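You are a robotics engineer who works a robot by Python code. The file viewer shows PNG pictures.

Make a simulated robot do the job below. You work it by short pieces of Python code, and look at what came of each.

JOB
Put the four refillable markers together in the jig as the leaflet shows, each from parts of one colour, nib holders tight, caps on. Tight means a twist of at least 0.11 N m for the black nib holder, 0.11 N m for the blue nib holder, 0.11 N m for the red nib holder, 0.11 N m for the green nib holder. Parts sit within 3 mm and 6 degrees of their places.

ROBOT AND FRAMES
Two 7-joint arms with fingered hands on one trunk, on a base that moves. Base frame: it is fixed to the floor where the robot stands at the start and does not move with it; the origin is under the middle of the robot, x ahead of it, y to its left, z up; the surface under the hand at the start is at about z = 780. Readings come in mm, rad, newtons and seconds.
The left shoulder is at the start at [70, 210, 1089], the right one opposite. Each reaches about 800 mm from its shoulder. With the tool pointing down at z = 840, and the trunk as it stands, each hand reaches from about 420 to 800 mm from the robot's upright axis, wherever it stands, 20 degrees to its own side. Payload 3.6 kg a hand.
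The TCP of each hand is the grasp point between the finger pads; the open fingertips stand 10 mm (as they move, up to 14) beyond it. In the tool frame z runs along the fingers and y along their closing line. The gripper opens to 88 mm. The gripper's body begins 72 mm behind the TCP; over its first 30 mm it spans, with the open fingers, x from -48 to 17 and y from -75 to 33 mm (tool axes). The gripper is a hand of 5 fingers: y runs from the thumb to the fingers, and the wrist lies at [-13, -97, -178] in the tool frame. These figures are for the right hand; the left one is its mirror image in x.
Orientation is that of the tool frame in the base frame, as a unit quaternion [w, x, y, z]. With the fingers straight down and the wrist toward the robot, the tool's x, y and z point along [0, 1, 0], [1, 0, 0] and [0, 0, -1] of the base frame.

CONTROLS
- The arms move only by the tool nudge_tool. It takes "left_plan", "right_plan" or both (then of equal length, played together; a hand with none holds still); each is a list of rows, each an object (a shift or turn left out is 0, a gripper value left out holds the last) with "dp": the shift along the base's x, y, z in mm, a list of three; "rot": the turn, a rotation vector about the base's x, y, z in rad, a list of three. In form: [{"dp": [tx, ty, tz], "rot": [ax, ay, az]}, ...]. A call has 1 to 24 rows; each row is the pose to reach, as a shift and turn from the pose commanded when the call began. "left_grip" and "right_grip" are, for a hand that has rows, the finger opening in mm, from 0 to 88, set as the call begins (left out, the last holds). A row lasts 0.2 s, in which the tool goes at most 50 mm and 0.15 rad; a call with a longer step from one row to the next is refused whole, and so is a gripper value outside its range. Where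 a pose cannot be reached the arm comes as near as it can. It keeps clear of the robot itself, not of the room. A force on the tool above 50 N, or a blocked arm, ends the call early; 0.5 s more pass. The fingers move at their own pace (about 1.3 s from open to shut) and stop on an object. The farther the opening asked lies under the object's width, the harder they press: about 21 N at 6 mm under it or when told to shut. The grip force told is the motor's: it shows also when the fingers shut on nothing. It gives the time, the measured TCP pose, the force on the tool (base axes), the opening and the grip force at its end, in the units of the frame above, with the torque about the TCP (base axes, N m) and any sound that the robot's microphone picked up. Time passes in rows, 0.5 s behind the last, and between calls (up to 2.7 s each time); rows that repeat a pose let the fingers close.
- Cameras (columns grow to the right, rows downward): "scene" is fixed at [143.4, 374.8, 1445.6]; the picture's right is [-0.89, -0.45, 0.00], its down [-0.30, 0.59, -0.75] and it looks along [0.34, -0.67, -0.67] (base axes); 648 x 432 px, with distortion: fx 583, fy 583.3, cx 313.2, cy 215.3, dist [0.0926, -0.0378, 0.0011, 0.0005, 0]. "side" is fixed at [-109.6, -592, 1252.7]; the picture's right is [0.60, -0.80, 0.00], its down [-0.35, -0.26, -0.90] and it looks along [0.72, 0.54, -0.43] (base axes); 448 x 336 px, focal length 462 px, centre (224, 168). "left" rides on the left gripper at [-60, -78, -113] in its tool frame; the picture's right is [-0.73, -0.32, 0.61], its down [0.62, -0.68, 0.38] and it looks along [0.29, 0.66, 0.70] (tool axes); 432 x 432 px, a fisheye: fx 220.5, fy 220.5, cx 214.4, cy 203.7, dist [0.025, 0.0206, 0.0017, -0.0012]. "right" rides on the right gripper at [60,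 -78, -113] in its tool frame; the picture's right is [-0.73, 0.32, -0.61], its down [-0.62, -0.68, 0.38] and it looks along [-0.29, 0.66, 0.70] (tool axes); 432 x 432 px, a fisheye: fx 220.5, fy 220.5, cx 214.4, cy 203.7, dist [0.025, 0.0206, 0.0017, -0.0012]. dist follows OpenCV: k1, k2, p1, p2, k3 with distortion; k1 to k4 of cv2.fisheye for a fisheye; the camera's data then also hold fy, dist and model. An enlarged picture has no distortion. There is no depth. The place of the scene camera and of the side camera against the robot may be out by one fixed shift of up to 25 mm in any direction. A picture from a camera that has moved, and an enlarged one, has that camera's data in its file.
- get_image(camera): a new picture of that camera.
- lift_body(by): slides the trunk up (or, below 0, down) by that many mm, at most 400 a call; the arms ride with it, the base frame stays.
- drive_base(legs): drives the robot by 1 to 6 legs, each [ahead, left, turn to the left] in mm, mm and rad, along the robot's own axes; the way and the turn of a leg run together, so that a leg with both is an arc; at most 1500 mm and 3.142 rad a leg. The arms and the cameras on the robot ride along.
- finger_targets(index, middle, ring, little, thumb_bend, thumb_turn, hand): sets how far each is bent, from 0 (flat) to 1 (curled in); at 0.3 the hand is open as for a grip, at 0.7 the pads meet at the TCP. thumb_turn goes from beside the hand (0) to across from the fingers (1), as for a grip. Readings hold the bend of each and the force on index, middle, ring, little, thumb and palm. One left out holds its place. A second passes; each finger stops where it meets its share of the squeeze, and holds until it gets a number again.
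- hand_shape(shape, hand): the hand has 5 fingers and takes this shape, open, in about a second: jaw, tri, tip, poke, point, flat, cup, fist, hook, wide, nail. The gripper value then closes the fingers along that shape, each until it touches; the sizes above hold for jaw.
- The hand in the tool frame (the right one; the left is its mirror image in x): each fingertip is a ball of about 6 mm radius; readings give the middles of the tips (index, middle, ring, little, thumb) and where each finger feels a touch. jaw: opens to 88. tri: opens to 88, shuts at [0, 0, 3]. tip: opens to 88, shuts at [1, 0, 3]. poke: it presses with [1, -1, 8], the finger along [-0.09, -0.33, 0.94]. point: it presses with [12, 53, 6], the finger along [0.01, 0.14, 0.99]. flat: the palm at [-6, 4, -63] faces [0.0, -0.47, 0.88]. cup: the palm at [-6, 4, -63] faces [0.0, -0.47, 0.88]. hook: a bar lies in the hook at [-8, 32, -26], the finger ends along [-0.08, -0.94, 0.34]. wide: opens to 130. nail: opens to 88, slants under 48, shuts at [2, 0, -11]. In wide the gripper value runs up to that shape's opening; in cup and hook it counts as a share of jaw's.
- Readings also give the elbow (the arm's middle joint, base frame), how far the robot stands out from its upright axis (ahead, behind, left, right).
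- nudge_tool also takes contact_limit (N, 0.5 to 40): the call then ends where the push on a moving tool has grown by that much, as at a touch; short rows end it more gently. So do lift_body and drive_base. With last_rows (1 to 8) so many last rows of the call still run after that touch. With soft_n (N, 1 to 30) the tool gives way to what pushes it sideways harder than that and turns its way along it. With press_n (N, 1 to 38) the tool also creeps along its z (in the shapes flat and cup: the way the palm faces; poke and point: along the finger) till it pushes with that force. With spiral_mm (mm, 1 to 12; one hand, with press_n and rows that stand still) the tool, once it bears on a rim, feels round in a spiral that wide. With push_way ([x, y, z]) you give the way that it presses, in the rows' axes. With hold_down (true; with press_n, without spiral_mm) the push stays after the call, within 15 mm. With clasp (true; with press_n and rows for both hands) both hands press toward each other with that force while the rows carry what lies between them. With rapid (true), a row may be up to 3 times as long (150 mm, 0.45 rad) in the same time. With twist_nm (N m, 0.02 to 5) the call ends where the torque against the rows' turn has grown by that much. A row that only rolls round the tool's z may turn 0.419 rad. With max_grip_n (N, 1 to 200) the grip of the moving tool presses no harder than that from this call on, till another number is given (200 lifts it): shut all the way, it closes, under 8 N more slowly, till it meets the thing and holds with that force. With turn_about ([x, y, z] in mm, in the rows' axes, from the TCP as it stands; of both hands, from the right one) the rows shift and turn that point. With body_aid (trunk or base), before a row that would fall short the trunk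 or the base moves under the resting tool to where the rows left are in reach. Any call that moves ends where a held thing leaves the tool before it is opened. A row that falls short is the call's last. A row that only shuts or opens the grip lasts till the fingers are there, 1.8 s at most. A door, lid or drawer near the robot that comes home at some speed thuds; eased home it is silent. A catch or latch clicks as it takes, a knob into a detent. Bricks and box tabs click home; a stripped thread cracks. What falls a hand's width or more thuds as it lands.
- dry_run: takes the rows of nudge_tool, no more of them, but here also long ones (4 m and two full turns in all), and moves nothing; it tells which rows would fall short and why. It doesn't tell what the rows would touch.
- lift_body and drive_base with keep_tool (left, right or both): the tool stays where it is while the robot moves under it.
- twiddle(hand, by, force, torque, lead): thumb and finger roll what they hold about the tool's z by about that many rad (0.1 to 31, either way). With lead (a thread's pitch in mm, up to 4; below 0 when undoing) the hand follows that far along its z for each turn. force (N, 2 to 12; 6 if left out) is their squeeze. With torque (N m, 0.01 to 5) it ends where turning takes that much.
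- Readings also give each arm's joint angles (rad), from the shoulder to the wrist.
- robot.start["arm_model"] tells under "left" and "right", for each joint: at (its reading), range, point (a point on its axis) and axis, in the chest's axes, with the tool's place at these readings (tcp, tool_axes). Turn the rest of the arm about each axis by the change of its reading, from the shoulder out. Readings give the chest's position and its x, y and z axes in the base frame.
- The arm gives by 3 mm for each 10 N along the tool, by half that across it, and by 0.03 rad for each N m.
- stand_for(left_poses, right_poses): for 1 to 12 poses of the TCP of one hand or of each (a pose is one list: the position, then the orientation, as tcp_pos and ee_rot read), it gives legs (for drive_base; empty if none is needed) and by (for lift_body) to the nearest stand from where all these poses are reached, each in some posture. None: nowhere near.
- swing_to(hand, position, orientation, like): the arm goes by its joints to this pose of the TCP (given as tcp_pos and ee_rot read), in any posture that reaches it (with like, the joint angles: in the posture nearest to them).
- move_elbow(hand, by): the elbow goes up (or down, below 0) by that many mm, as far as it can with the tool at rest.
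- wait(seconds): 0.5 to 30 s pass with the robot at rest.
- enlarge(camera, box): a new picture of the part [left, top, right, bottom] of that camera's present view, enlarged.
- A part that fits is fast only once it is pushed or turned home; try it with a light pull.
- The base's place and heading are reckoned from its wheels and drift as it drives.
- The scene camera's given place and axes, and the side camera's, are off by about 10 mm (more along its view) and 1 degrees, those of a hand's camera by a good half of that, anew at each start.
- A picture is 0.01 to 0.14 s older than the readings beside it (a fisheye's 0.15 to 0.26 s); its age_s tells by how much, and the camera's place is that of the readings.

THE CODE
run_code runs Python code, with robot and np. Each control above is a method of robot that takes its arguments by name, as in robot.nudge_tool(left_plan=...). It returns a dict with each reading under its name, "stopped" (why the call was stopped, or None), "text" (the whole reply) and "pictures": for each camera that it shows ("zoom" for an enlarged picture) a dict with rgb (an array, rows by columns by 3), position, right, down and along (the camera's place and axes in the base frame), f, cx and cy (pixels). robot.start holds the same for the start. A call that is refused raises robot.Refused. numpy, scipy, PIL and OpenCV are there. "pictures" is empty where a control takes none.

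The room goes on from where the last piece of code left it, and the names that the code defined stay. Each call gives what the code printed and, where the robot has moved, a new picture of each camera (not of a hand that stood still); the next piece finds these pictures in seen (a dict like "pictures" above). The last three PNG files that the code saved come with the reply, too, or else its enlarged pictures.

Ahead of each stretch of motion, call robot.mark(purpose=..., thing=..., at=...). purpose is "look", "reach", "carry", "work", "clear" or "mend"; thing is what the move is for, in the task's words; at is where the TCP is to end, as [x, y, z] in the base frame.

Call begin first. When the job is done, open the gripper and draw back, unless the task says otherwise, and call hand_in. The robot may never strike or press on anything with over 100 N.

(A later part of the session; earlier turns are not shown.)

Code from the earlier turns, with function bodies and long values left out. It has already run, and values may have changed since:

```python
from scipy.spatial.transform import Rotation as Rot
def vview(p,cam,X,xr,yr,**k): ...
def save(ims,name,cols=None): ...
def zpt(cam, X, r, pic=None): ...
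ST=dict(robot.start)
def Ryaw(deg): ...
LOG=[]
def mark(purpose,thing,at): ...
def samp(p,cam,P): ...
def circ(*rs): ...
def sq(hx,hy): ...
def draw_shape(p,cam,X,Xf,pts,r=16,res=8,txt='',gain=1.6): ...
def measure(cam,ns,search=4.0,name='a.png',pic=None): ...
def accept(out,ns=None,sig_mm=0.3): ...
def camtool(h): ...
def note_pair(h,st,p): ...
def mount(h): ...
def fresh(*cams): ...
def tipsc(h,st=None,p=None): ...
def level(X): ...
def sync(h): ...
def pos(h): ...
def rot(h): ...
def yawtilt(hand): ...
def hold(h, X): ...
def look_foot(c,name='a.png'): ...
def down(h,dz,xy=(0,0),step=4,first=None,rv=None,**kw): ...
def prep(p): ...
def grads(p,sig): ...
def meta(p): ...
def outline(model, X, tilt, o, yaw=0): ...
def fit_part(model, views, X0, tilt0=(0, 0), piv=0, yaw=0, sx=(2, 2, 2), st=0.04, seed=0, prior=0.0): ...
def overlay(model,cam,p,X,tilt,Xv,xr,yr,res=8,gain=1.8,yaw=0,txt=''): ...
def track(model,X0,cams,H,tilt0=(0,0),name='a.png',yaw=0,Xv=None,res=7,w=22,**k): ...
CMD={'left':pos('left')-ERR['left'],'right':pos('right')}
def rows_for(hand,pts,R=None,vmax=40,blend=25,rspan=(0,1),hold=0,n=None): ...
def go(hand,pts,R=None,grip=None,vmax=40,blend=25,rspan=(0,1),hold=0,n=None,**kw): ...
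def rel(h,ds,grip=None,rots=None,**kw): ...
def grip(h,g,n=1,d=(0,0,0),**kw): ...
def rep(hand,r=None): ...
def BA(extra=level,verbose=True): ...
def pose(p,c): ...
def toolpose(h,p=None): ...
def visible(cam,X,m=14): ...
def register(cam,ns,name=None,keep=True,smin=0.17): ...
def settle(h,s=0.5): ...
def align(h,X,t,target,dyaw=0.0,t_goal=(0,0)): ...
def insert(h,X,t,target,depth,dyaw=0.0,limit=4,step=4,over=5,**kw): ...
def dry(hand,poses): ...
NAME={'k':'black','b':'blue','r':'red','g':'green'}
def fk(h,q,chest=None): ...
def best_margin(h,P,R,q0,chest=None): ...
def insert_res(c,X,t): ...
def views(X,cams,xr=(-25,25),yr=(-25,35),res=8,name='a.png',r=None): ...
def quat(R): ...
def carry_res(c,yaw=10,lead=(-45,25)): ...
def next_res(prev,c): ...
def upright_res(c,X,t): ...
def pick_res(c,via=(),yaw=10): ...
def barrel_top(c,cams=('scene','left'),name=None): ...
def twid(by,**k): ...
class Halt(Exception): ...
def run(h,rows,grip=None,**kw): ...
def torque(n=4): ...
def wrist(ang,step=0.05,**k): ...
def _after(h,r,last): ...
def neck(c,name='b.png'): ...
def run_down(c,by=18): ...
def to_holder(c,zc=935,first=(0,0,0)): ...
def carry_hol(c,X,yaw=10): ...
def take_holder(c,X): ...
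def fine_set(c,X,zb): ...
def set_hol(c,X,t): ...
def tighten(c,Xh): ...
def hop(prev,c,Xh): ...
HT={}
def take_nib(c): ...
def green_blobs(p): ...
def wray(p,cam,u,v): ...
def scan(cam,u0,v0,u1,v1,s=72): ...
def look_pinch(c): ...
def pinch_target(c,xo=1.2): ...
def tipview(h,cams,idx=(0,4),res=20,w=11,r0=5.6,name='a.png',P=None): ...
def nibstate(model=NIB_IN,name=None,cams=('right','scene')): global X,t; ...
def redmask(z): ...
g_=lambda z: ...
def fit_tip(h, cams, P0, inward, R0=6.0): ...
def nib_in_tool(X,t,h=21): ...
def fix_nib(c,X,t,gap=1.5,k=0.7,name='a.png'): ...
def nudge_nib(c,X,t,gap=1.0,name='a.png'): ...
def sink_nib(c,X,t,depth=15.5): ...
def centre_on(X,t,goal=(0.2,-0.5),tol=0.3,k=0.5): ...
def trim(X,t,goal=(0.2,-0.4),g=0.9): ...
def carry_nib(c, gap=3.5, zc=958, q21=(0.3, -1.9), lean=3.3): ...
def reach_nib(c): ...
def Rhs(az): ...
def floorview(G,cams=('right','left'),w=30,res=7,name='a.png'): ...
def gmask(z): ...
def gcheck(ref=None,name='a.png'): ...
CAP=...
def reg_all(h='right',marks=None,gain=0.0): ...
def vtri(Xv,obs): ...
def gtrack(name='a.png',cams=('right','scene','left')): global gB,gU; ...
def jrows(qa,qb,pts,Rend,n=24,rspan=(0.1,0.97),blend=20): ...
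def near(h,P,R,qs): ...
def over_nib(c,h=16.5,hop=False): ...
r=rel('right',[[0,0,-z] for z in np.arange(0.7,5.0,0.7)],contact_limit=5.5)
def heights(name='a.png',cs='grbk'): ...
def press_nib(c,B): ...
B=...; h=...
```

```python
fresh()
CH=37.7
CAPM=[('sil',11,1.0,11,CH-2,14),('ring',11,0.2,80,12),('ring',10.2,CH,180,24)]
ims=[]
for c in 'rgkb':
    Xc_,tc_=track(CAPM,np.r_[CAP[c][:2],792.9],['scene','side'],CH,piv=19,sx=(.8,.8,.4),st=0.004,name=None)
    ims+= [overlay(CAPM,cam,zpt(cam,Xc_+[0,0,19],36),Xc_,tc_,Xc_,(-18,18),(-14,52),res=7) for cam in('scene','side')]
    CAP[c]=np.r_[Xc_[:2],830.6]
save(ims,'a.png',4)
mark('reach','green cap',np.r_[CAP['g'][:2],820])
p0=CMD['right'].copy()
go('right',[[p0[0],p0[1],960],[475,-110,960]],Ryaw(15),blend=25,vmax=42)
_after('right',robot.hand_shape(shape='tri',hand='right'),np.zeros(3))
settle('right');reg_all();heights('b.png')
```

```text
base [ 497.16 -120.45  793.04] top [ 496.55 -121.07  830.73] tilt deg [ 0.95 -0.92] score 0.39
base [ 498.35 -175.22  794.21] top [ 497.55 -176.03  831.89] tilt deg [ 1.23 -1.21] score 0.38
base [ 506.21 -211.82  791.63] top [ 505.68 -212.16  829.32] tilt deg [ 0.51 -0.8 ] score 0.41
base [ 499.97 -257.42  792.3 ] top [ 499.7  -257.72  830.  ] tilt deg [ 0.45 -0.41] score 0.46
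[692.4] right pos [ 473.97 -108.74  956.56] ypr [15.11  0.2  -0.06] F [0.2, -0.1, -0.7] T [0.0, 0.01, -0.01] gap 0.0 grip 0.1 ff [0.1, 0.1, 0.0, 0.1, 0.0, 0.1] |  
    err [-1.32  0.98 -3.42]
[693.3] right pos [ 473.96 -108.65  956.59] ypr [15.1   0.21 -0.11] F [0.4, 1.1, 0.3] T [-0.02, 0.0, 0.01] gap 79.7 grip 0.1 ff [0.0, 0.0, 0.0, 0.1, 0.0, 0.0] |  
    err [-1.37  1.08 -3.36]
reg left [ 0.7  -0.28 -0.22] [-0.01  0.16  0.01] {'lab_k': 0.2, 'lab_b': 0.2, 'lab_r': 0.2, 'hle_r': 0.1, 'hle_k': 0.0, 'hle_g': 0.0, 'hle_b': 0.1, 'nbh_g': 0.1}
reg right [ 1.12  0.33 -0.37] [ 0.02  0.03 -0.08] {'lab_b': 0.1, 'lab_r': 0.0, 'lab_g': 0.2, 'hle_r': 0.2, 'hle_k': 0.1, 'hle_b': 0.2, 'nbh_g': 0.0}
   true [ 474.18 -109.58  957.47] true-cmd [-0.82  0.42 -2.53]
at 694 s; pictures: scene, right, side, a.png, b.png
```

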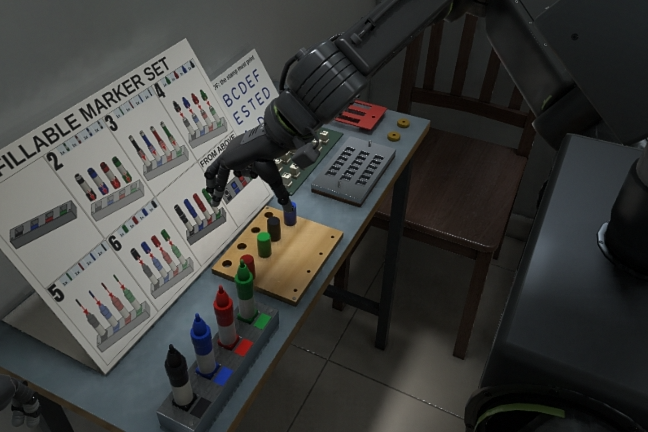

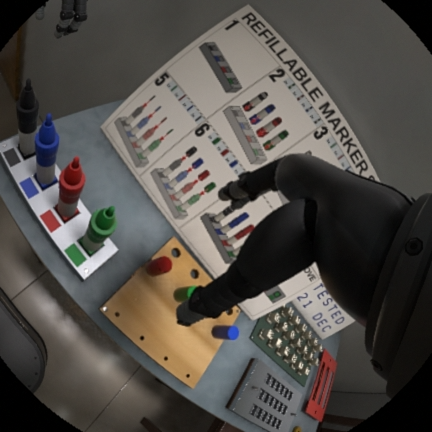

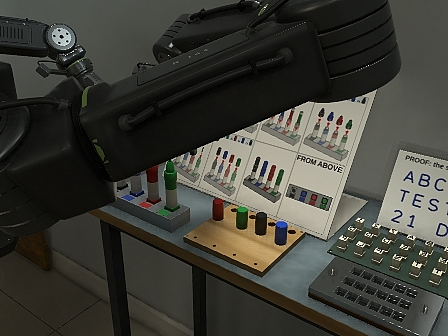

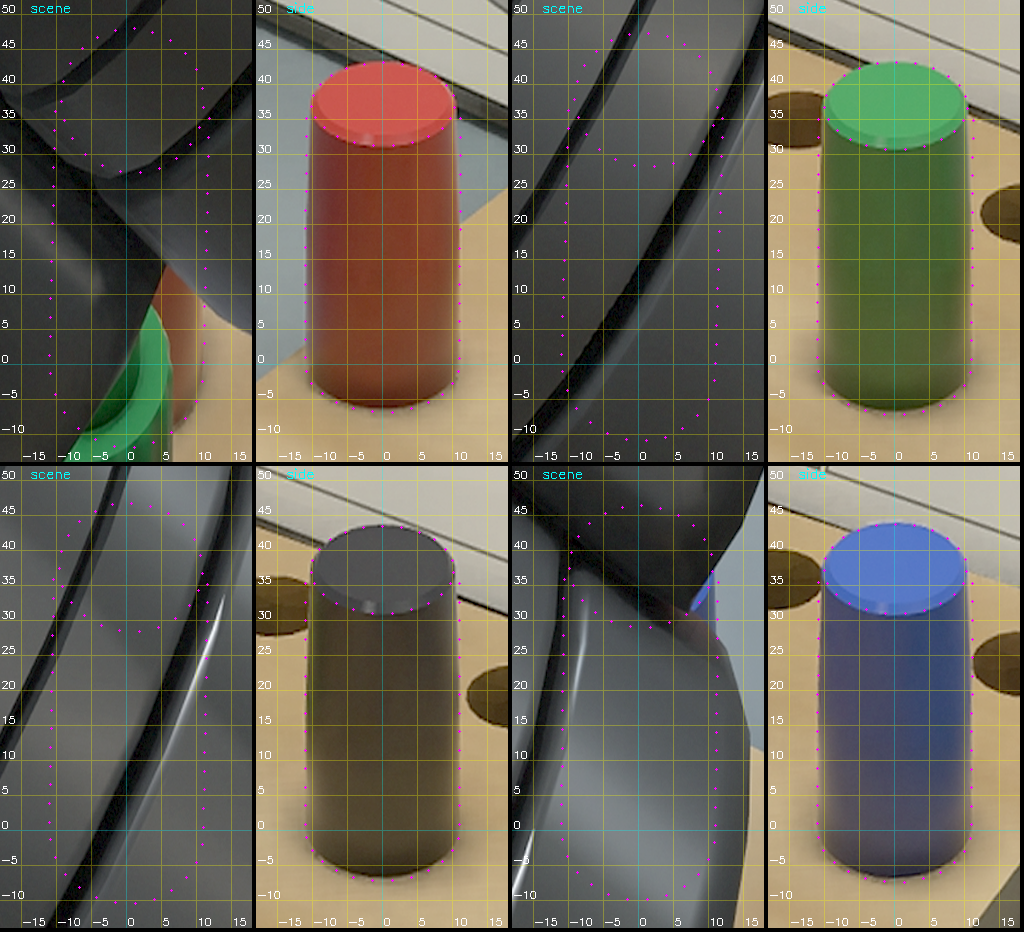

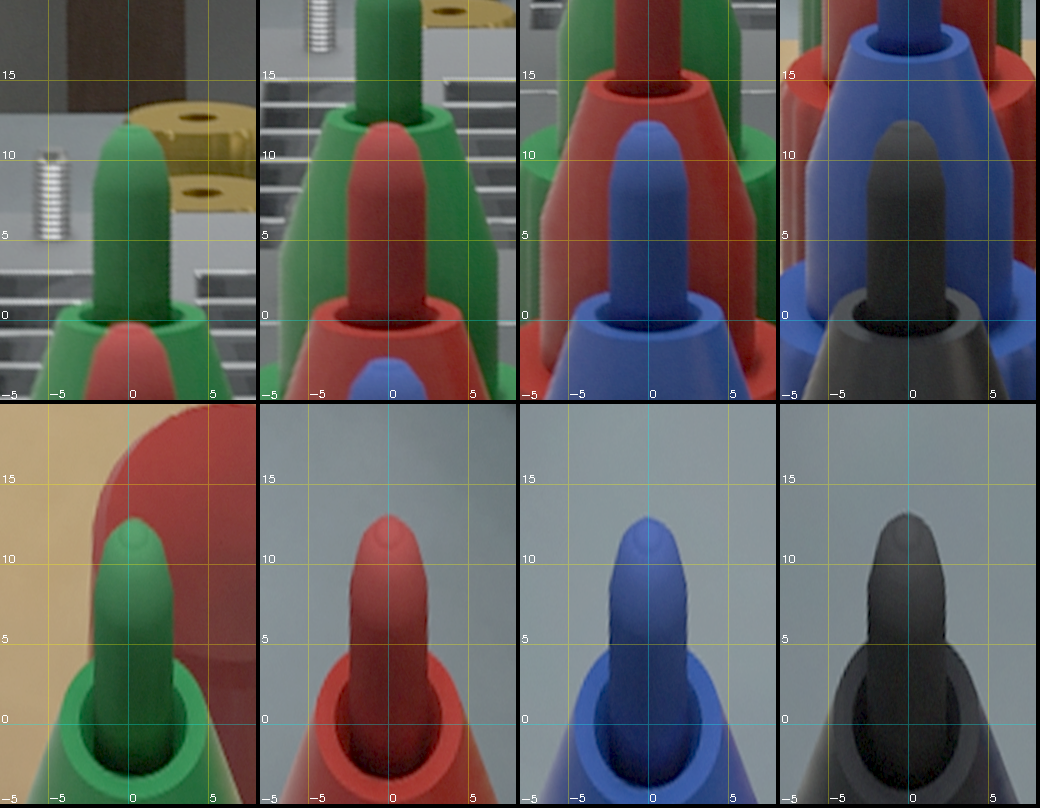

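```python
CH=38.
CAPM=[('sil',10.8,1.0,10.8,23,12),('sil',10.75,26,10.15,36.5,5),('ring',10.7,0.2,80,12),('ring',9.7,CH,180,24)]
ims=[]
for c in 'rgkb':
    Xc_,tc_=track(CAPM,np.r_[CAP[c][:2],792.9],['scene','side'],CH,piv=19,sx=(1.2,1.2,.4),st=0.002,name=None)
    ims+= [overlay(CAPM,cam,zpt(cam,Xc_+[0,0,19],36),Xc_,tc_,Xc_,(-18,18),(-14,52),res=7) for cam in('scene','side')]
    CAP[c]=np.r_[(Xc_+Rot.from_rotvec([*tc_,0]).apply([0,0,19]))[:2],830.9]
save(ims,'a.png',4);print(CAP)
```

```text
base [ 497.16 -120.47  792.98] top [ 497.52 -120.36  830.98] tilt deg [-0.16  0.55] score 0.57
base [ 500.16 -174.05  792.18] top [ 499.77 -174.22  830.18] tilt deg [ 0.25 -0.59] score 0.58
base [ 505.05 -212.72  792.27] top [ 504.3  -212.78  830.27] tilt deg [ 0.1  -1.13] score 0.55
base [ 499.73 -257.59  792.38] top [ 499.1  -257.83  830.37] tilt deg [ 0.36 -0.95] score 0.57
{'r': array([ 497.34, -120.42,  830.9 ]), 'g': array([ 499.96, -174.13,  830.9 ]), 'k': array([ 504.67, -212.75,  830.9 ]), 'b': array([ 499.42, -257.71,  830.9 ])}
at 694 s; pictures: a.png
```

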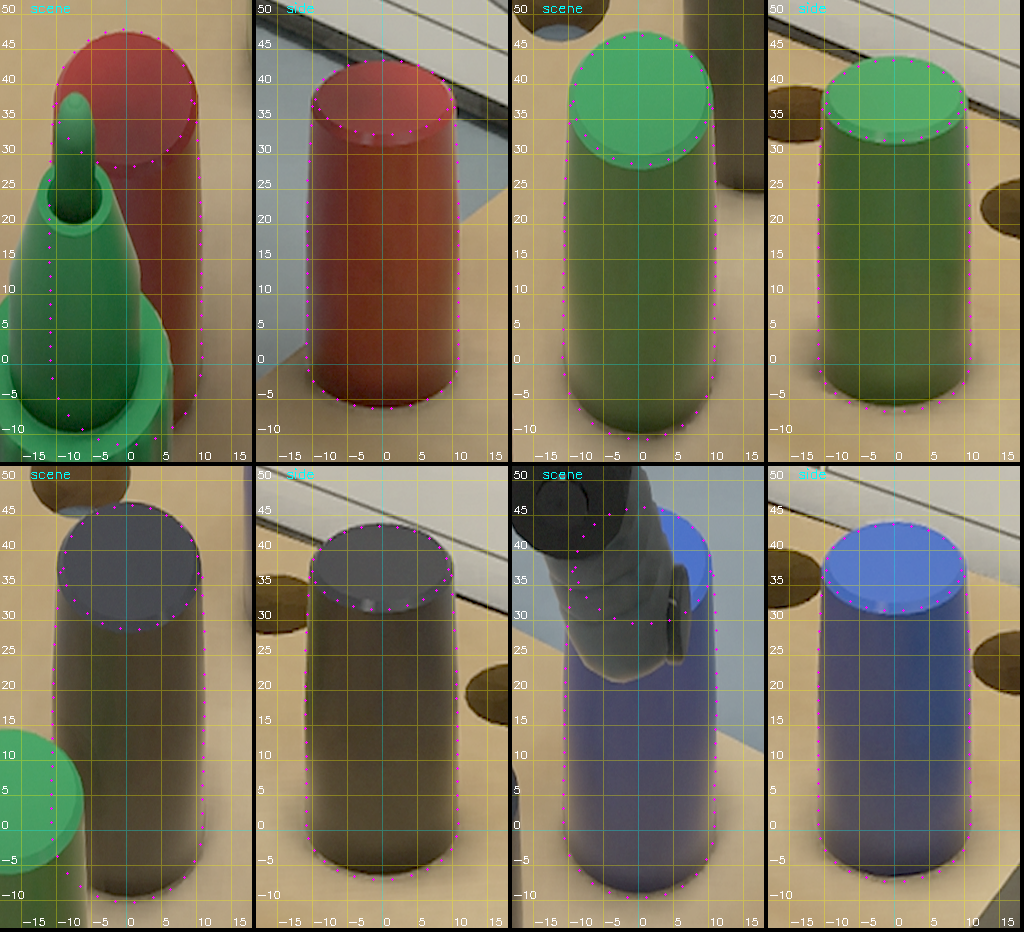

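```python
YC=15;Rc=Ryaw(YC)
def cap_target(c): return np.r_[CAP[c][:2],818.]-Rc.apply([-0.2,0.4,0])
def reach_cap(c,via):
    T=cap_target(c);mark('reach',NAME[c]+' cap',T)
    go('right',via+[T+[0,0,45],T+[0,0,1]],Rc,grip=38,blend=([14,40,25] if len(via)==2 else [25]),vmax=40)
    settle('right');reg_all(gain=0.3);q=hold('right',np.r_[CAP[c][:2],815]);print('cap in tool',q,ST['right_fingertips']);return q
def take_cap(c,q):
    if abs(q[0]+0.2)>1.3 or abs(q[1]-0.4)>1.6:
        d=cap_target(c)-pos('right');rel('right',[d*0.8])
    grip('right',0,max_grip_n=7);settle('right');reg_all(gain=0.3);rep('right')
    X,t=track(CAPM,np.r_[CAP[c][:2],792.9],['right','scene'],CH,piv=22,sx=(.6,.6,.3),st=0.02,name='b.png',w=22,res=9)
    print('centre in tool',hold('right',X+Rot.from_rotvec([*t,0]).apply([0,0,22])));return X,t
q=reach_cap('g',[])
X,t=take_cap('g',q)
```

```text
[695.8] right pos [ 500.62 -172.76  817.83] ypr [14.96  0.17  0.2 ] F [0.3, 0.3, 0.6] T [0.02, -0.02, -0.02] gap 37.2 grip 0.1 ff [0.0, 0.1, 0.1, 0.0, 0.1, 0.0] |  
    err [ 0.69  1.72 -1.53]
reg left [ 0.65 -0.41 -0.14] [-0.02  0.17  0.  ] {'lab_k': 0.1, 'lab_b': 0.1, 'lab_r': 0.2, 'hle_r': 0.1, 'hle_k': 0.0, 'nbh_g': 0.1}
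reg right [0.45 0.57 0.69] [-0.03  0.02 -0.03] {'hle_r': 0.1, 'nbh_g': 0.1}
   true [ 501.23 -174.13  817.73] true-cmd [ 1.7  -0.09 -1.27]
cap in tool [ 0.31 -1.21  2.74] [[6.7, 24.8, 3.9], [-7.0, 25.6, 2.5], [-21.2, -5.1, -45.6], [-30.9, -7.1, -52.0], [-0.4, -24.8, 2.7]]
[696.8] right pos [ 498.96 -174.82  817.16] ypr [14.84  0.07  0.1 ] F [-0.2, 0.5, 0.0] T [-0.05, 0.01, 0.01] gap 37.2 grip 0.0 ff [0.0, 0.1, 0.0, 0.2, 0.1, 0.0] |  
    err [ 0.5  -0.26 -1.85]
[698.3] right pos [ 498.74 -174.78  817.13] ypr [14.86  0.08  0.11] F [-0.4, 0.6, 0.0] T [-0.03, 0.0, 0.03] gap 15.0 grip 5.5 ff [3.5, 2.5, 0.0, 0.0, 5.7, 0.0] |  
    err [ 0.3  -0.18 -1.87]
    tips [[8.9, 12.2, 4.2], [-7.3, 13.9, 2.7], [-21.7, -6.2, -47.9], [-29.7, -7.6, -53.6], [0.7, -16.3, 2.4]]
reg left [ 0.67 -0.45 -0.16] [-0.01  0.17  0.  ] {'lab_k': 0.1, 'lab_b': 0.1, 'lab_r': 0.1, 'hle_r': 0.1, 'hle_k': 0.0, 'hle_g': 0.0, 'nbh_g': 0.1}
reg right [ 0.39 -1.08  0.21] [0.09 0.01 0.  ] {'hle_r': 0.1, 'hle_b': 0.1, 'nbh_g': 0.0}
   true [ 499.7  -174.05  817.72] true-cmd [ 1.03 -0.05 -1.11]
[698.8] right pos [ 499.7  -174.05  817.72] ypr [14.92  0.01  0.14] F [-0.4, 0.7, 0.4] T [-0.02, -0.04, -0.01] gap 14.9 grip 6.3 ff [3.0, 2.3, 0.0, 0.0, 5.4, 0.0] |  
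base [ 498.7  -175.37  792.73] top [ 499.84 -175.25  830.72] tilt deg [-0.19  1.73] score 0.45
centre in tool [-1.13 -0.65  2.99]
at 699 s; pictures: scene, right, side, b.png
```

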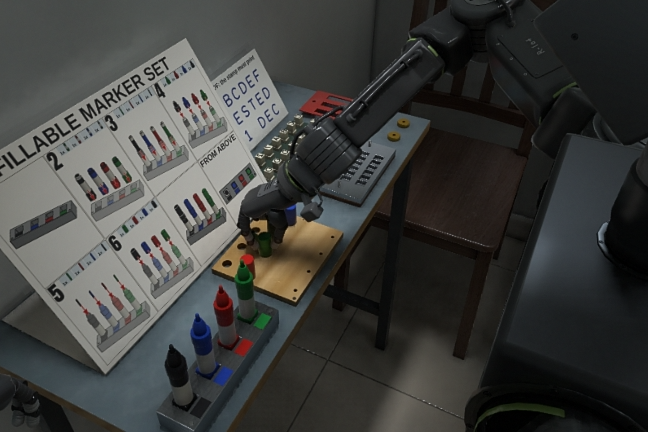

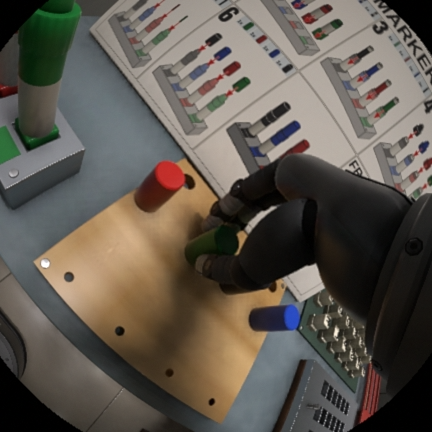

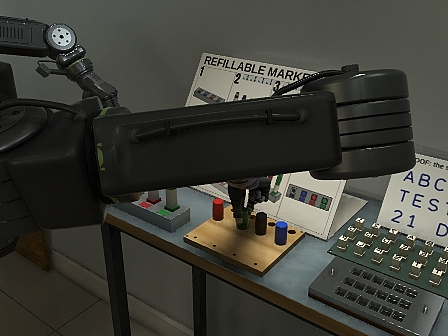

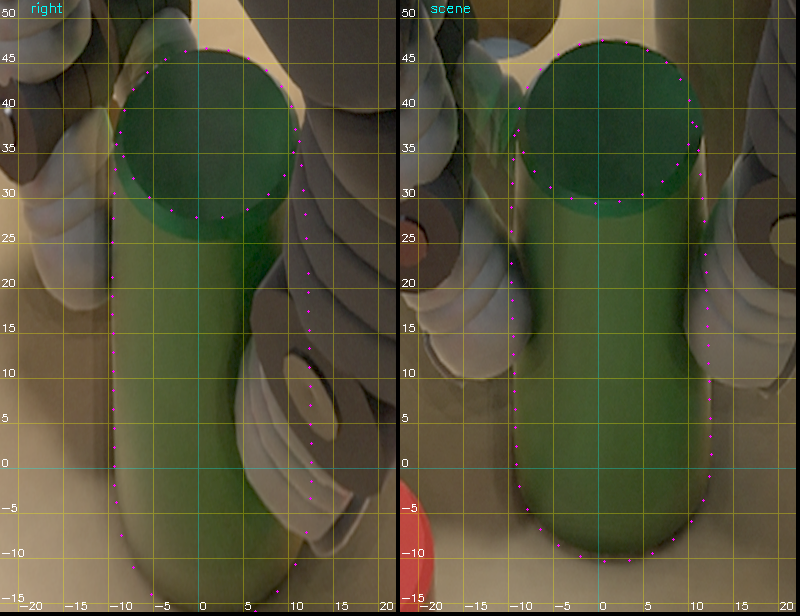

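```python
def ctrack(c,F,t0=(0,0),name='a.png',wide=True):
    cams=['right','scene','left']
    if wide: F,t0=track(CAPM,F,cams,CH,tilt0=t0,piv=22,sx=(.8,.8,.6),st=0.03,name=None)
    X,t=track(CAPM,F,cams,CH,tilt0=t0,piv=19,sx=(.35,.35,.4),st=0.012,w=20,res=10,Xv=np.r_[HT[c][:2],F[2]],name=name);print('off',X-HT[c]);return X,t
def carry_cap(c,X,t,zc=960,gap=4):
    tgt=HT[c]+[0,0,gap];rv,d=align('right',X,np.zeros(2),tgt);T=pos('right')+d;p0=CMD['right'].copy()
    mark('carry',NAME[c]+' cap',T-[0,0,gap+20])
    go('right',[[p0[0],p0[1],zc],[T[0],T[1],zc],T],Rc,blend=[70,10],vmax=40,grip=0,max_grip_n=20)
    settle('right');reg_all();rep('right')
    return ctrack(c,tgt+pos('right')-T)
Xm=X+Rot.from_rotvec([*t,0]).apply([0,0,22])-[0,0,22]
X,t=carry_cap('g',Xm,t)
```

```text
[701.8] right pos [449.07 -41.88 938.39] ypr [14.83  0.16  0.13] F [0.2, -0.4, 0.4] T [-0.02, -0.04, 0.02] gap 10.8 grip 20.3 ff [10.8, 10.7, 0.0, 0.0, 18.8, 0.0] |  
    err [-1.32  2.15  0.11]
reg left [ 0.78 -0.33 -0.16] [0.   0.16 0.01] {'lab_k': 0.1, 'lab_b': 0.2, 'lab_r': 0.2, 'hle_r': 0.1, 'hle_k': 0.1, 'hle_g': 0.0, 'hle_b': 0.0, 'nbh_g': 0.1}
reg right [ 0.48  0.27 -0.17] [ 0.05 -0.01 -0.06] {'lab_k': 0.2, 'lab_b': 0.0, 'lab_r': 0.2, 'lab_g': 0.2, 'hle_k': 0.1, 'hle_g': 0.1, 'hle_b': 0.1, 'nbh_g': 0.1}
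   true [449.31 -42.33 939.2 ] true-cmd [-1.3   1.41  1.22]
[702.3] right pos [449.31 -42.33 939.2 ] ypr [14.89  0.1   0.1 ] F [0.0, -0.1, -0.8] T [-0.02, 0.01, 0.01] gap 11.5 grip 19.4 ff [13.4, 11.6, 0.0, 0.1, 19.4, 0.0] |  
base [448.46 -44.64 915.38] top [448.66 -42.   953.29] tilt deg [-3.98  0.31] score 0.41
base [447.89 -44.77 915.42] top [448.69 -41.99 953.31] tilt deg [-4.19  1.22] score 0.41
off [-2.38  0.22  6.43]
at 702 s; pictures: scene, right, side, a.png
```

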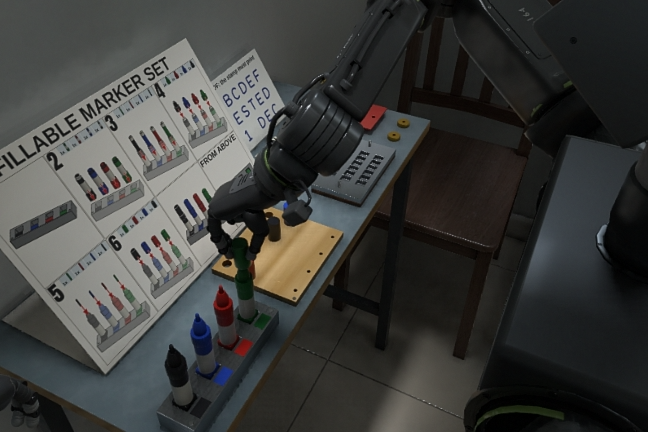

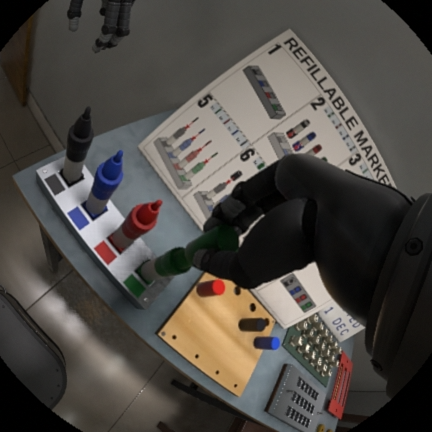

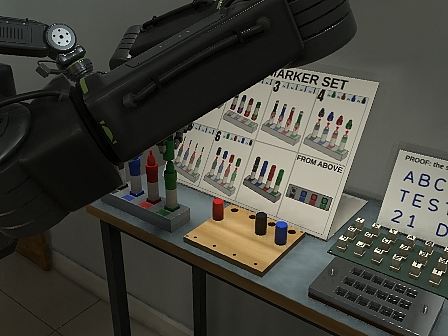

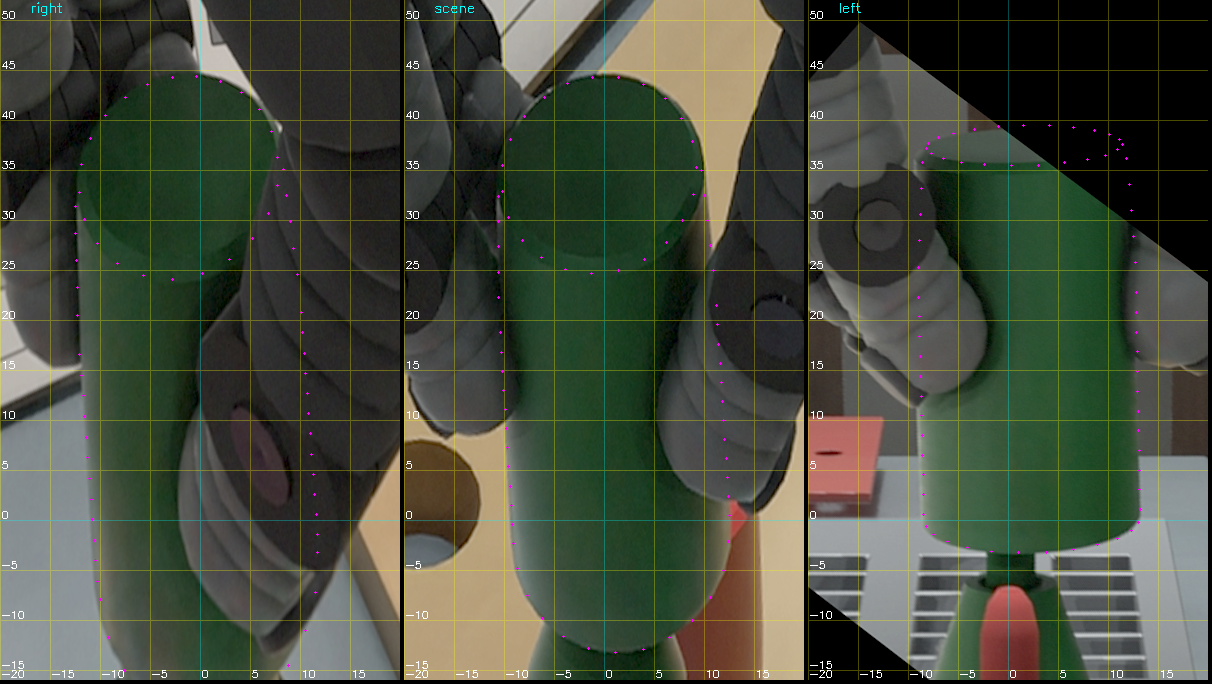

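```python
def fix_cap(c,X,t,gap=-4.5,k=0.4):
    tgt=HT[c]+[0,0,gap];rv,d=align('right',X,t,tgt);T=pos('right')+d;dc=d+k*(pos('right')-CMD['right'])
    rel('right',[dc*[.6,.6,.2],dc*[1,1,.6],dc],rots=[rv*.6,rv,rv]);settle('right');reg_all()
    return ctrack(c,tgt+pos('right')-T,wide=False)
X,t=fix_cap('g',X,t)
```

```text
[703.5] right pos [449.19 -45.   927.59] ypr [14.83 -1.13  4.1 ] F [0.5, -0.2, -0.9] T [-0.04, 0.03, 0.0] gap 12.0 grip 14.1 ff [7.7, 9.2, 0.0, 0.1, 13.6, 0.0] |  
    err [-2.41  0.39 -0.03]
reg left [ 0.79 -0.28 -0.11] [-0.01  0.15  0.  ] {'lab_k': 0.1, 'lab_b': 0.2, 'lab_r': 0.2, 'hle_r': 0.1, 'hle_k': 0.1, 'hle_g': 0.0, 'hle_b': 0.1, 'nbh_g': 0.1}
reg right [ 0.67 -0.1   0.62] [ 0.13  0.01 -0.03] {'lab_k': 0.1, 'lab_b': 0.1, 'lab_r': 0.1, 'lab_g': 0.1, 'hle_k': 0.1, 'hle_g': 0.0, 'hle_b': 0.1, 'nbh_g': 0.1}
   true [450.23 -45.19 927.72] true-cmd [-1.72 -0.05  0.04]
base [450.54 -47.17 903.06] top [448.9  -48.09 941.01] tilt deg [ 1.39 -2.47] score 0.44
off [ 0.28 -2.18 -5.93]
at 704 s; pictures: scene, right, side, a.png
```

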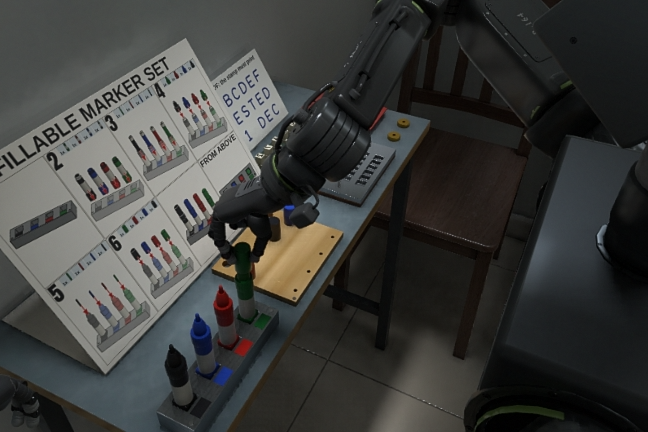

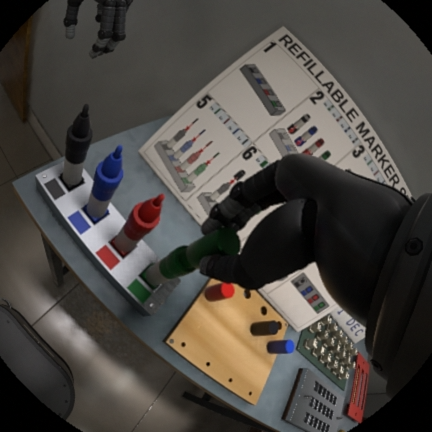

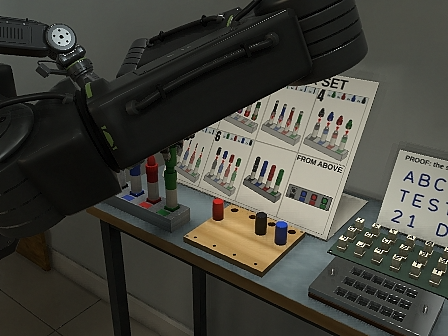

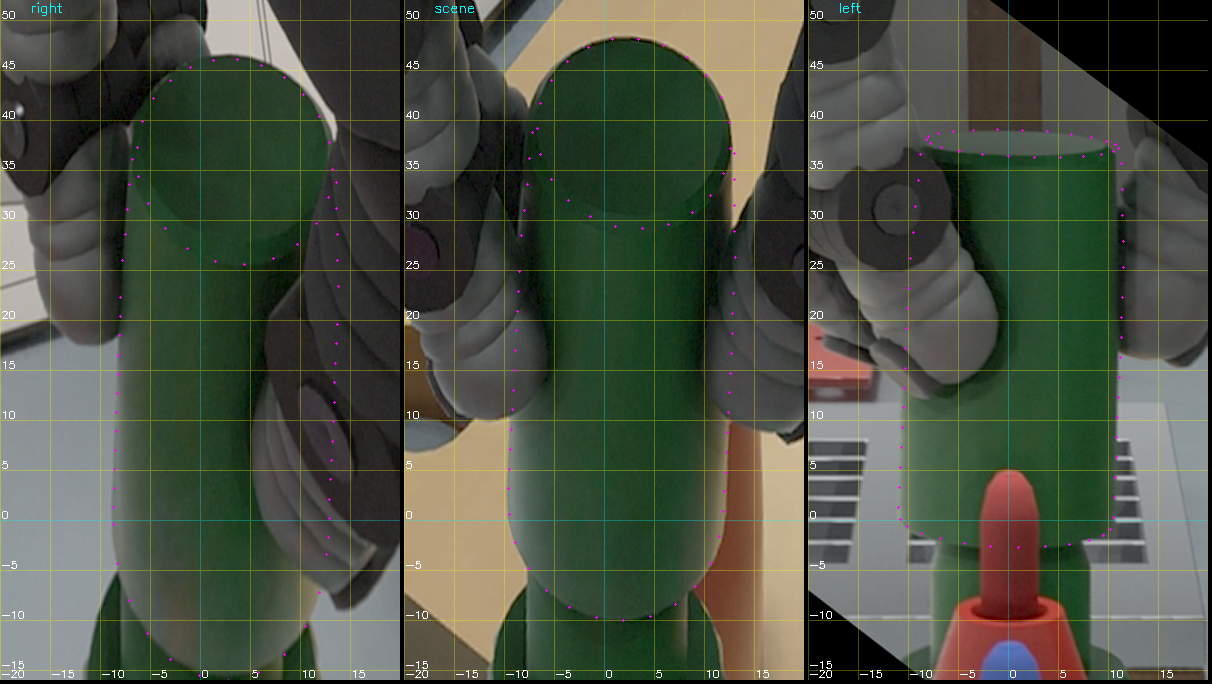

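```python
for l in LOG[-5:]: print(l['time_s'],l['right_finger_gap'],l['right_grip_force'],l['right_finger forces'],[l['right_fingertips'][i] for i in(0,1,4)],l.get('right_touch'))
print(hold('right',X+Rot.from_rotvec([*t,0]).apply([0,0,22])))
zA=zpt('right',X+[0,0,22],34)
settle('right',1.0);rep('right');print([ST['right_fingertips'][i] for i in(0,1,4)],ST['right_touch'])
reg_all();X,t=ctrack('g',X,t,wide=False);print(hold('right',X+Rot.from_rotvec([*t,0]).apply([0,0,22])))
```

```text
698.8 14.9 6.3 [3.0, 2.3, 0.0, 0.0, 5.4, 0.0] [[8.0, 12.0, 3.2], [-7.3, 13.9, 2.7], [-0.1, -15.4, 3.3]] [[4.8, 7.6, 3.3], [-6.7, 9.0, 2.6], None, None, [0.3, -11.1, 3.6]]
701.8 10.8 20.3 [10.8, 10.7, 0.0, 0.0, 18.8, 0.0] [[8.0, 9.5, 4.0], [-7.2, 11.8, 2.8], [-0.5, -14.3, 1.9]] [[5.6, 8.3, 3.9], [-6.8, 9.9, 4.0], None, None, [-0.4, -10.9, 2.1]]
702.3 11.5 19.4 [13.4, 11.6, 0.0, 0.1, 19.4, 0.0] [[6.0, 10.8, 3.7], [-9.3, 11.0, 2.8], [2.7, -14.3, 1.8]] [[5.1, 8.7, 4.5], [-6.6, 9.5, 4.8], None, None, [1.8, -10.3, 1.5]]
703.5 12.0 14.1 [7.7, 9.2, 0.0, 0.1, 13.6, 0.0] [[7.9, 9.0, 2.7], [-7.3, 12.8, 2.6], [-3.3, -14.8, 2.1]] [[4.9, 7.2, 2.7], [-5.8, 9.8, 2.9], None, None, [-2.8, -11.3, 1.9]]
704.0 11.3 14.0 [7.9, 8.6, 0.1, 0.0, 13.1, 0.0] [[7.9, 8.8, 4.0], [-7.3, 12.8, 2.6], [-3.3, -14.8, 2.1]] [[4.8, 6.5, 2.9], [-6.0, 10.5, 3.1], None, None, [-2.2, -11.7, 2.6]]
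[-2.43 -1.37  2.48]
[705.0] right pos [450.24 -45.19 927.72] ypr [14.94 -1.21  4.12] F [-0.5, -0.6, 0.9] T [0.01, -0.02, 0.02] gap 12.1 grip 17.9 ff [8.4, 9.0, 0.0, 0.0, 15.0, 0.1] |  
[[8.0, 9.9, 2.9], [-7.2, 12.0, 2.7], [-0.4, -15.2, 1.8]] [[6.6, 7.9, 2.7], [-5.1, 8.7, 3.9], None, None, [-0.1, -11.8, 2.6]]
reg left [ 0.7  -0.27 -0.11] [-0.    0.17  0.01] {'lab_k': 0.1, 'lab_b': 0.1, 'lab_r': 0.2, 'hle_r': 0.1, 'hle_k': 0.0, 'hle_g': 0.0, 'hle_b': 0.0, 'nbh_g': 0.1}
reg right [ 0.61 -0.14  0.6 ] [ 0.12  0.03 -0.04] {'lab_k': 0.0, 'lab_b': 0.0, 'lab_r': 0.1, 'lab_g': 0.1, 'hle_k': 0.0, 'hle_g': 0.0, 'hle_b': 0.1, 'nbh_g': 0.1}
   true [450.23 -45.16 927.74] true-cmd [-1.73 -0.03  0.06]
base [450.14 -45.76 903.2 ] top [449.99 -47.52 941.16] tilt deg [ 2.66 -0.22] score 0.45
off [-0.12 -0.77 -5.79]
[-1.68 -0.68  2.44]
at 705 s; pictures: scene, side, a.png
```

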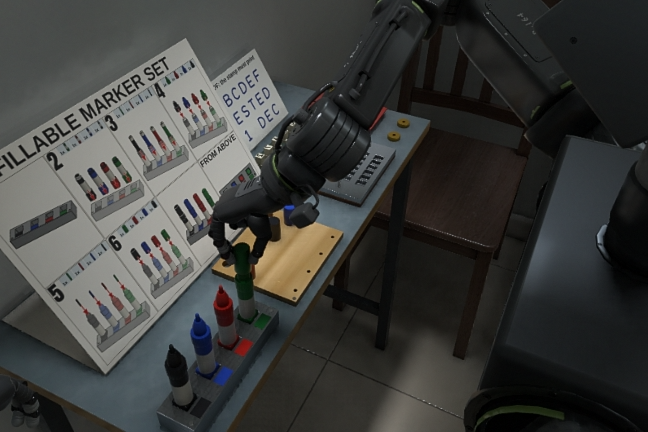

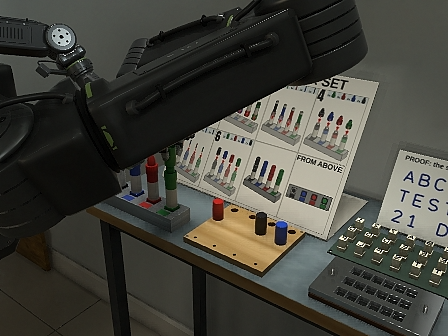

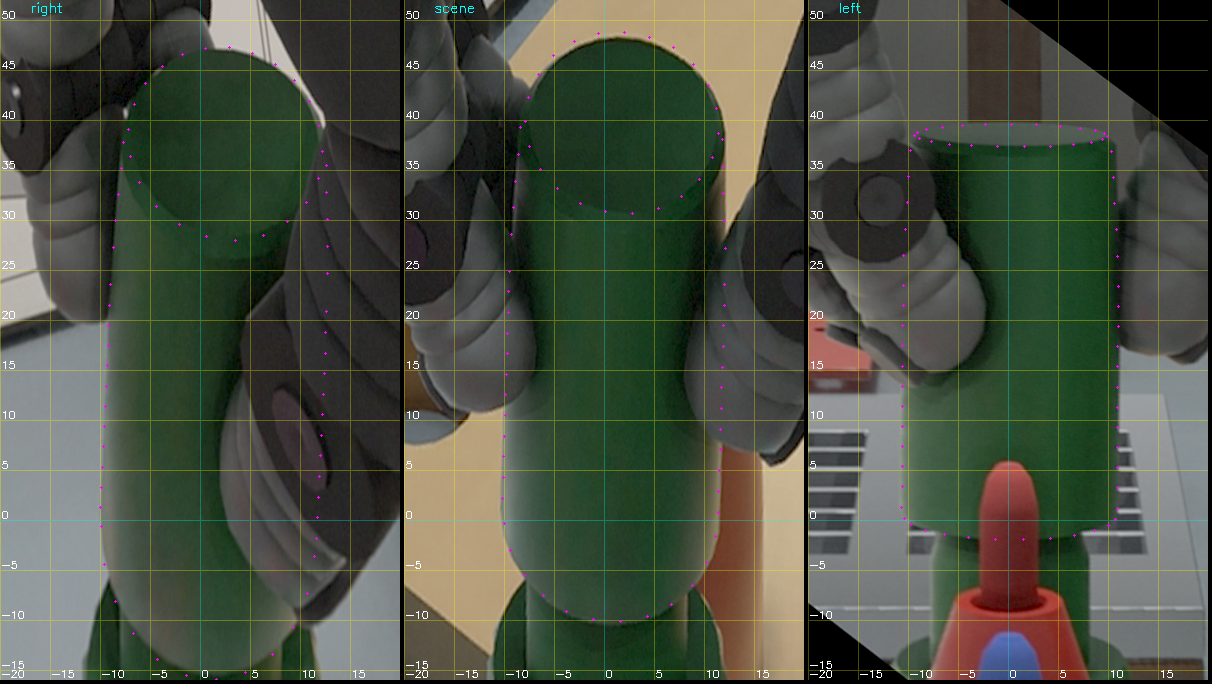

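```python
grip('right',0,max_grip_n=11);settle('right');rep('right');print([ST['right_fingertips'][i] for i in(0,1,4)])
reg_all();X,t=ctrack('g',X,t,wide=False);print(hold('right',X+Rot.from_rotvec([*t,0]).apply([0,0,22])))
```

```text
[705.9] right pos [450.23 -45.16 927.74] ypr [14.94 -1.21  4.1 ] F [0.1, 0.0, 0.6] T [0.0, -0.03, -0.01] gap 12.1 grip 11.7 ff [7.6, 7.2, 0.1, 0.1, 12.2, 0.1] |  
    err [-1.89  0.35  0.04]
    tips [[8.0, 9.9, 2.9], [-7.2, 12.0, 2.7], [-21.4, -3.6, -55.4], [-31.3, -4.2, -58.5], [0.3, -15.6, 3.2]]
[706.4] right pos [450.23 -45.16 927.74] ypr [14.94 -1.21  4.1 ] F [0.4, -0.2, 0.6] T [0.01, -0.03, -0.02] gap 11.8 grip 11.2 ff [6.9, 7.3, 0.0, 0.1, 11.2, 0.1] |  
[[8.0, 11.3, 4.1], [-7.0, 13.4, 2.9], [0.3, -15.6, 3.2]]
reg left [ 0.7  -0.25 -0.12] [-0.    0.17  0.01] {'lab_k': 0.1, 'lab_b': 0.1, 'lab_r': 0.2, 'hle_r': 0.1, 'hle_k': 0.1, 'hle_g': 0.0, 'hle_b': 0.1, 'nbh_g': 0.1}
reg right [ 0.65 -0.1   0.56] [ 0.14  0.02 -0.04] {'lab_k': 0.1, 'lab_b': 0.0, 'lab_r': 0.1, 'lab_g': 0.1, 'hle_k': 0.1, 'hle_g': 0.1, 'hle_b': 0.1, 'nbh_g': 0.1}
   true [450.22 -45.18 927.76] true-cmd [-1.74 -0.04  0.09]
base [449.83 -45.14 903.12] top [450.11 -47.41 941.05] tilt deg [3.42 0.41] score 0.49
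off [-0.43 -0.15 -5.87]
[-1.34 -0.65  2.58]
at 706 s; pictures: scene, side, a.png
```

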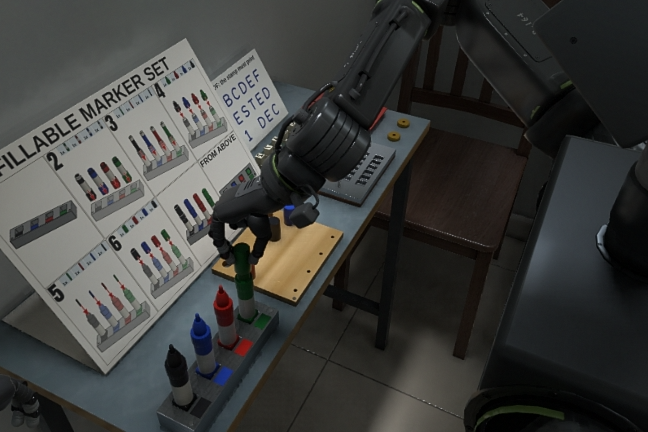

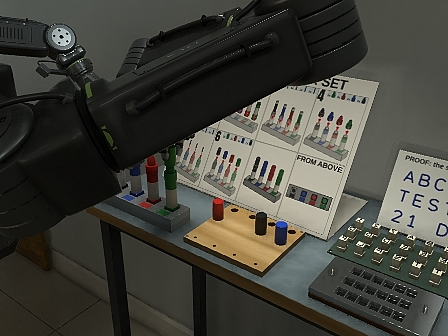

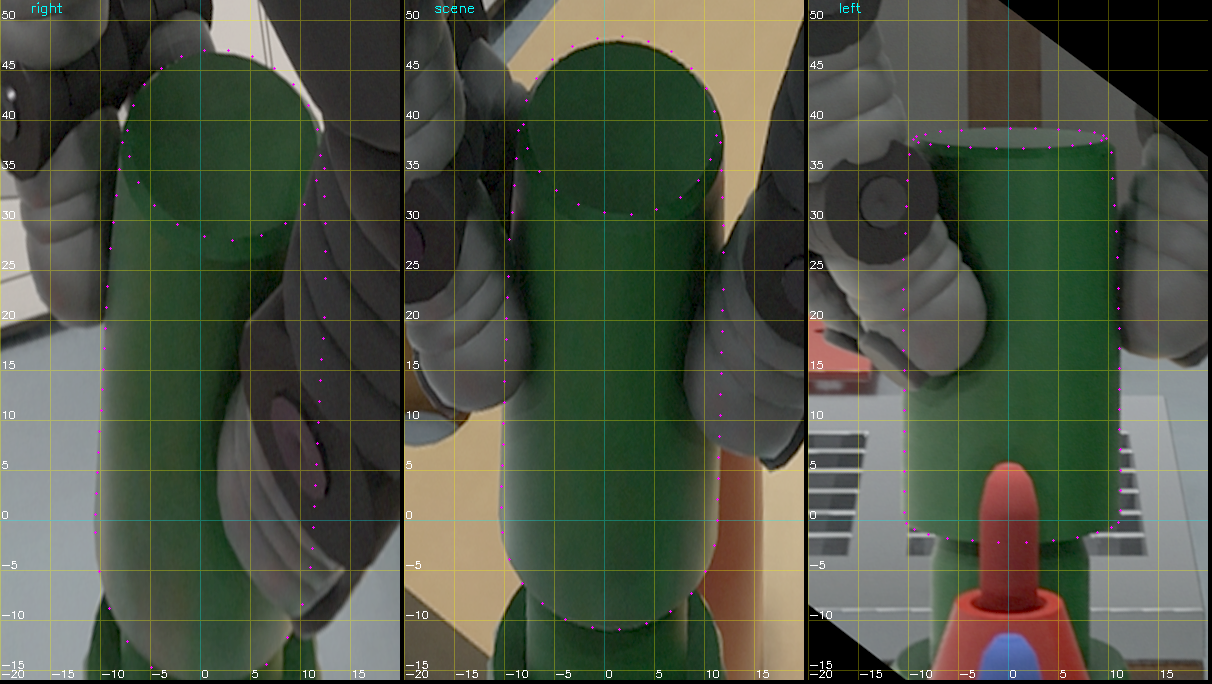

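```python
def press_cap(c,X,t,lim=14,k=0.3):
    rv,d=align('right',X,t,np.r_[HT[c][:2],X[2]]);d=d+k*(pos('right')-CMD['right']);d[2]=0
    dz=X[2]-889;mark('work',NAME[c]+' cap',pos('right')+d-[0,0,dz])
    zs=np.r_[0.5,2,np.arange(5,dz-3,3.),np.arange(dz-3,dz+9,1.5)]
    r=rel('right',[[d[0]*min(1,.6+i),d[1]*min(1,.6+i),-z] for i,z in enumerate(zs)],rots=[rv*min(1,.6+i) for i in range(len(zs))],contact_limit=lim)
    print('heard',r.get('heard'),ST['right_force'],[ST['right_fingertips'][i] for i in(0,1,4)])
    settle('right');reg_all();rep('right')
    views(np.r_[HT[c][:2],889],['right','scene','left'],xr=(-20,20),yr=(-22,50),res=10,name='b.png');return r.get('heard')
h=press_cap('g',X,t)
```

```text
[709.3] right pos [449.4  -42.19 911.36] ypr [14.97 -1.75  1.05] F [0.2, -0.7, 12.1] T [0.0, 0.04, 0.0] gap 13.5 grip 11.6 ff [7.1, 9.1, 0.0, 0.0, 12.8, 0.1] |  ['heard: snap']
    err [-2.14  0.98  4.67]
heard snap [0.2, -0.7, 12.1] [[7.8, 10.3, 3.4], [-7.1, 11.9, 2.8], [-0.1, -15.7, 1.7]]
reg left [ 0.65 -0.32  0.12] [-0.06  0.11  0.02] {'lab_k': 0.2, 'lab_b': 0.1, 'lab_r': 0.2, 'hle_r': 0.2, 'hle_k': 0.0, 'hle_g': 0.2, 'nbh_g': 0.2}
reg right [0.82 0.04 0.44] [ 0.09  0.02 -0.05] {'lab_k': 0.1, 'lab_b': 0.1, 'lab_r': 0.0, 'lab_g': 0.2, 'hle_k': 0.1, 'hle_g': 0.0, 'nbh_g': 0.1}
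   true [450.46 -42.75 911.64] true-cmd [-1.23  0.77  5.58]
[709.8] right pos [450.46 -42.75 911.64] ypr [15.05 -1.81  1.05] F [0.1, -1.1, 13.8] T [0.01, -0.01, -0.02] gap 13.6 grip 10.5 ff [7.1, 8.9, 0.0, 0.0, 12.8, 0.0] |
at 710 s; pictures: scene, right, side, b.png
```

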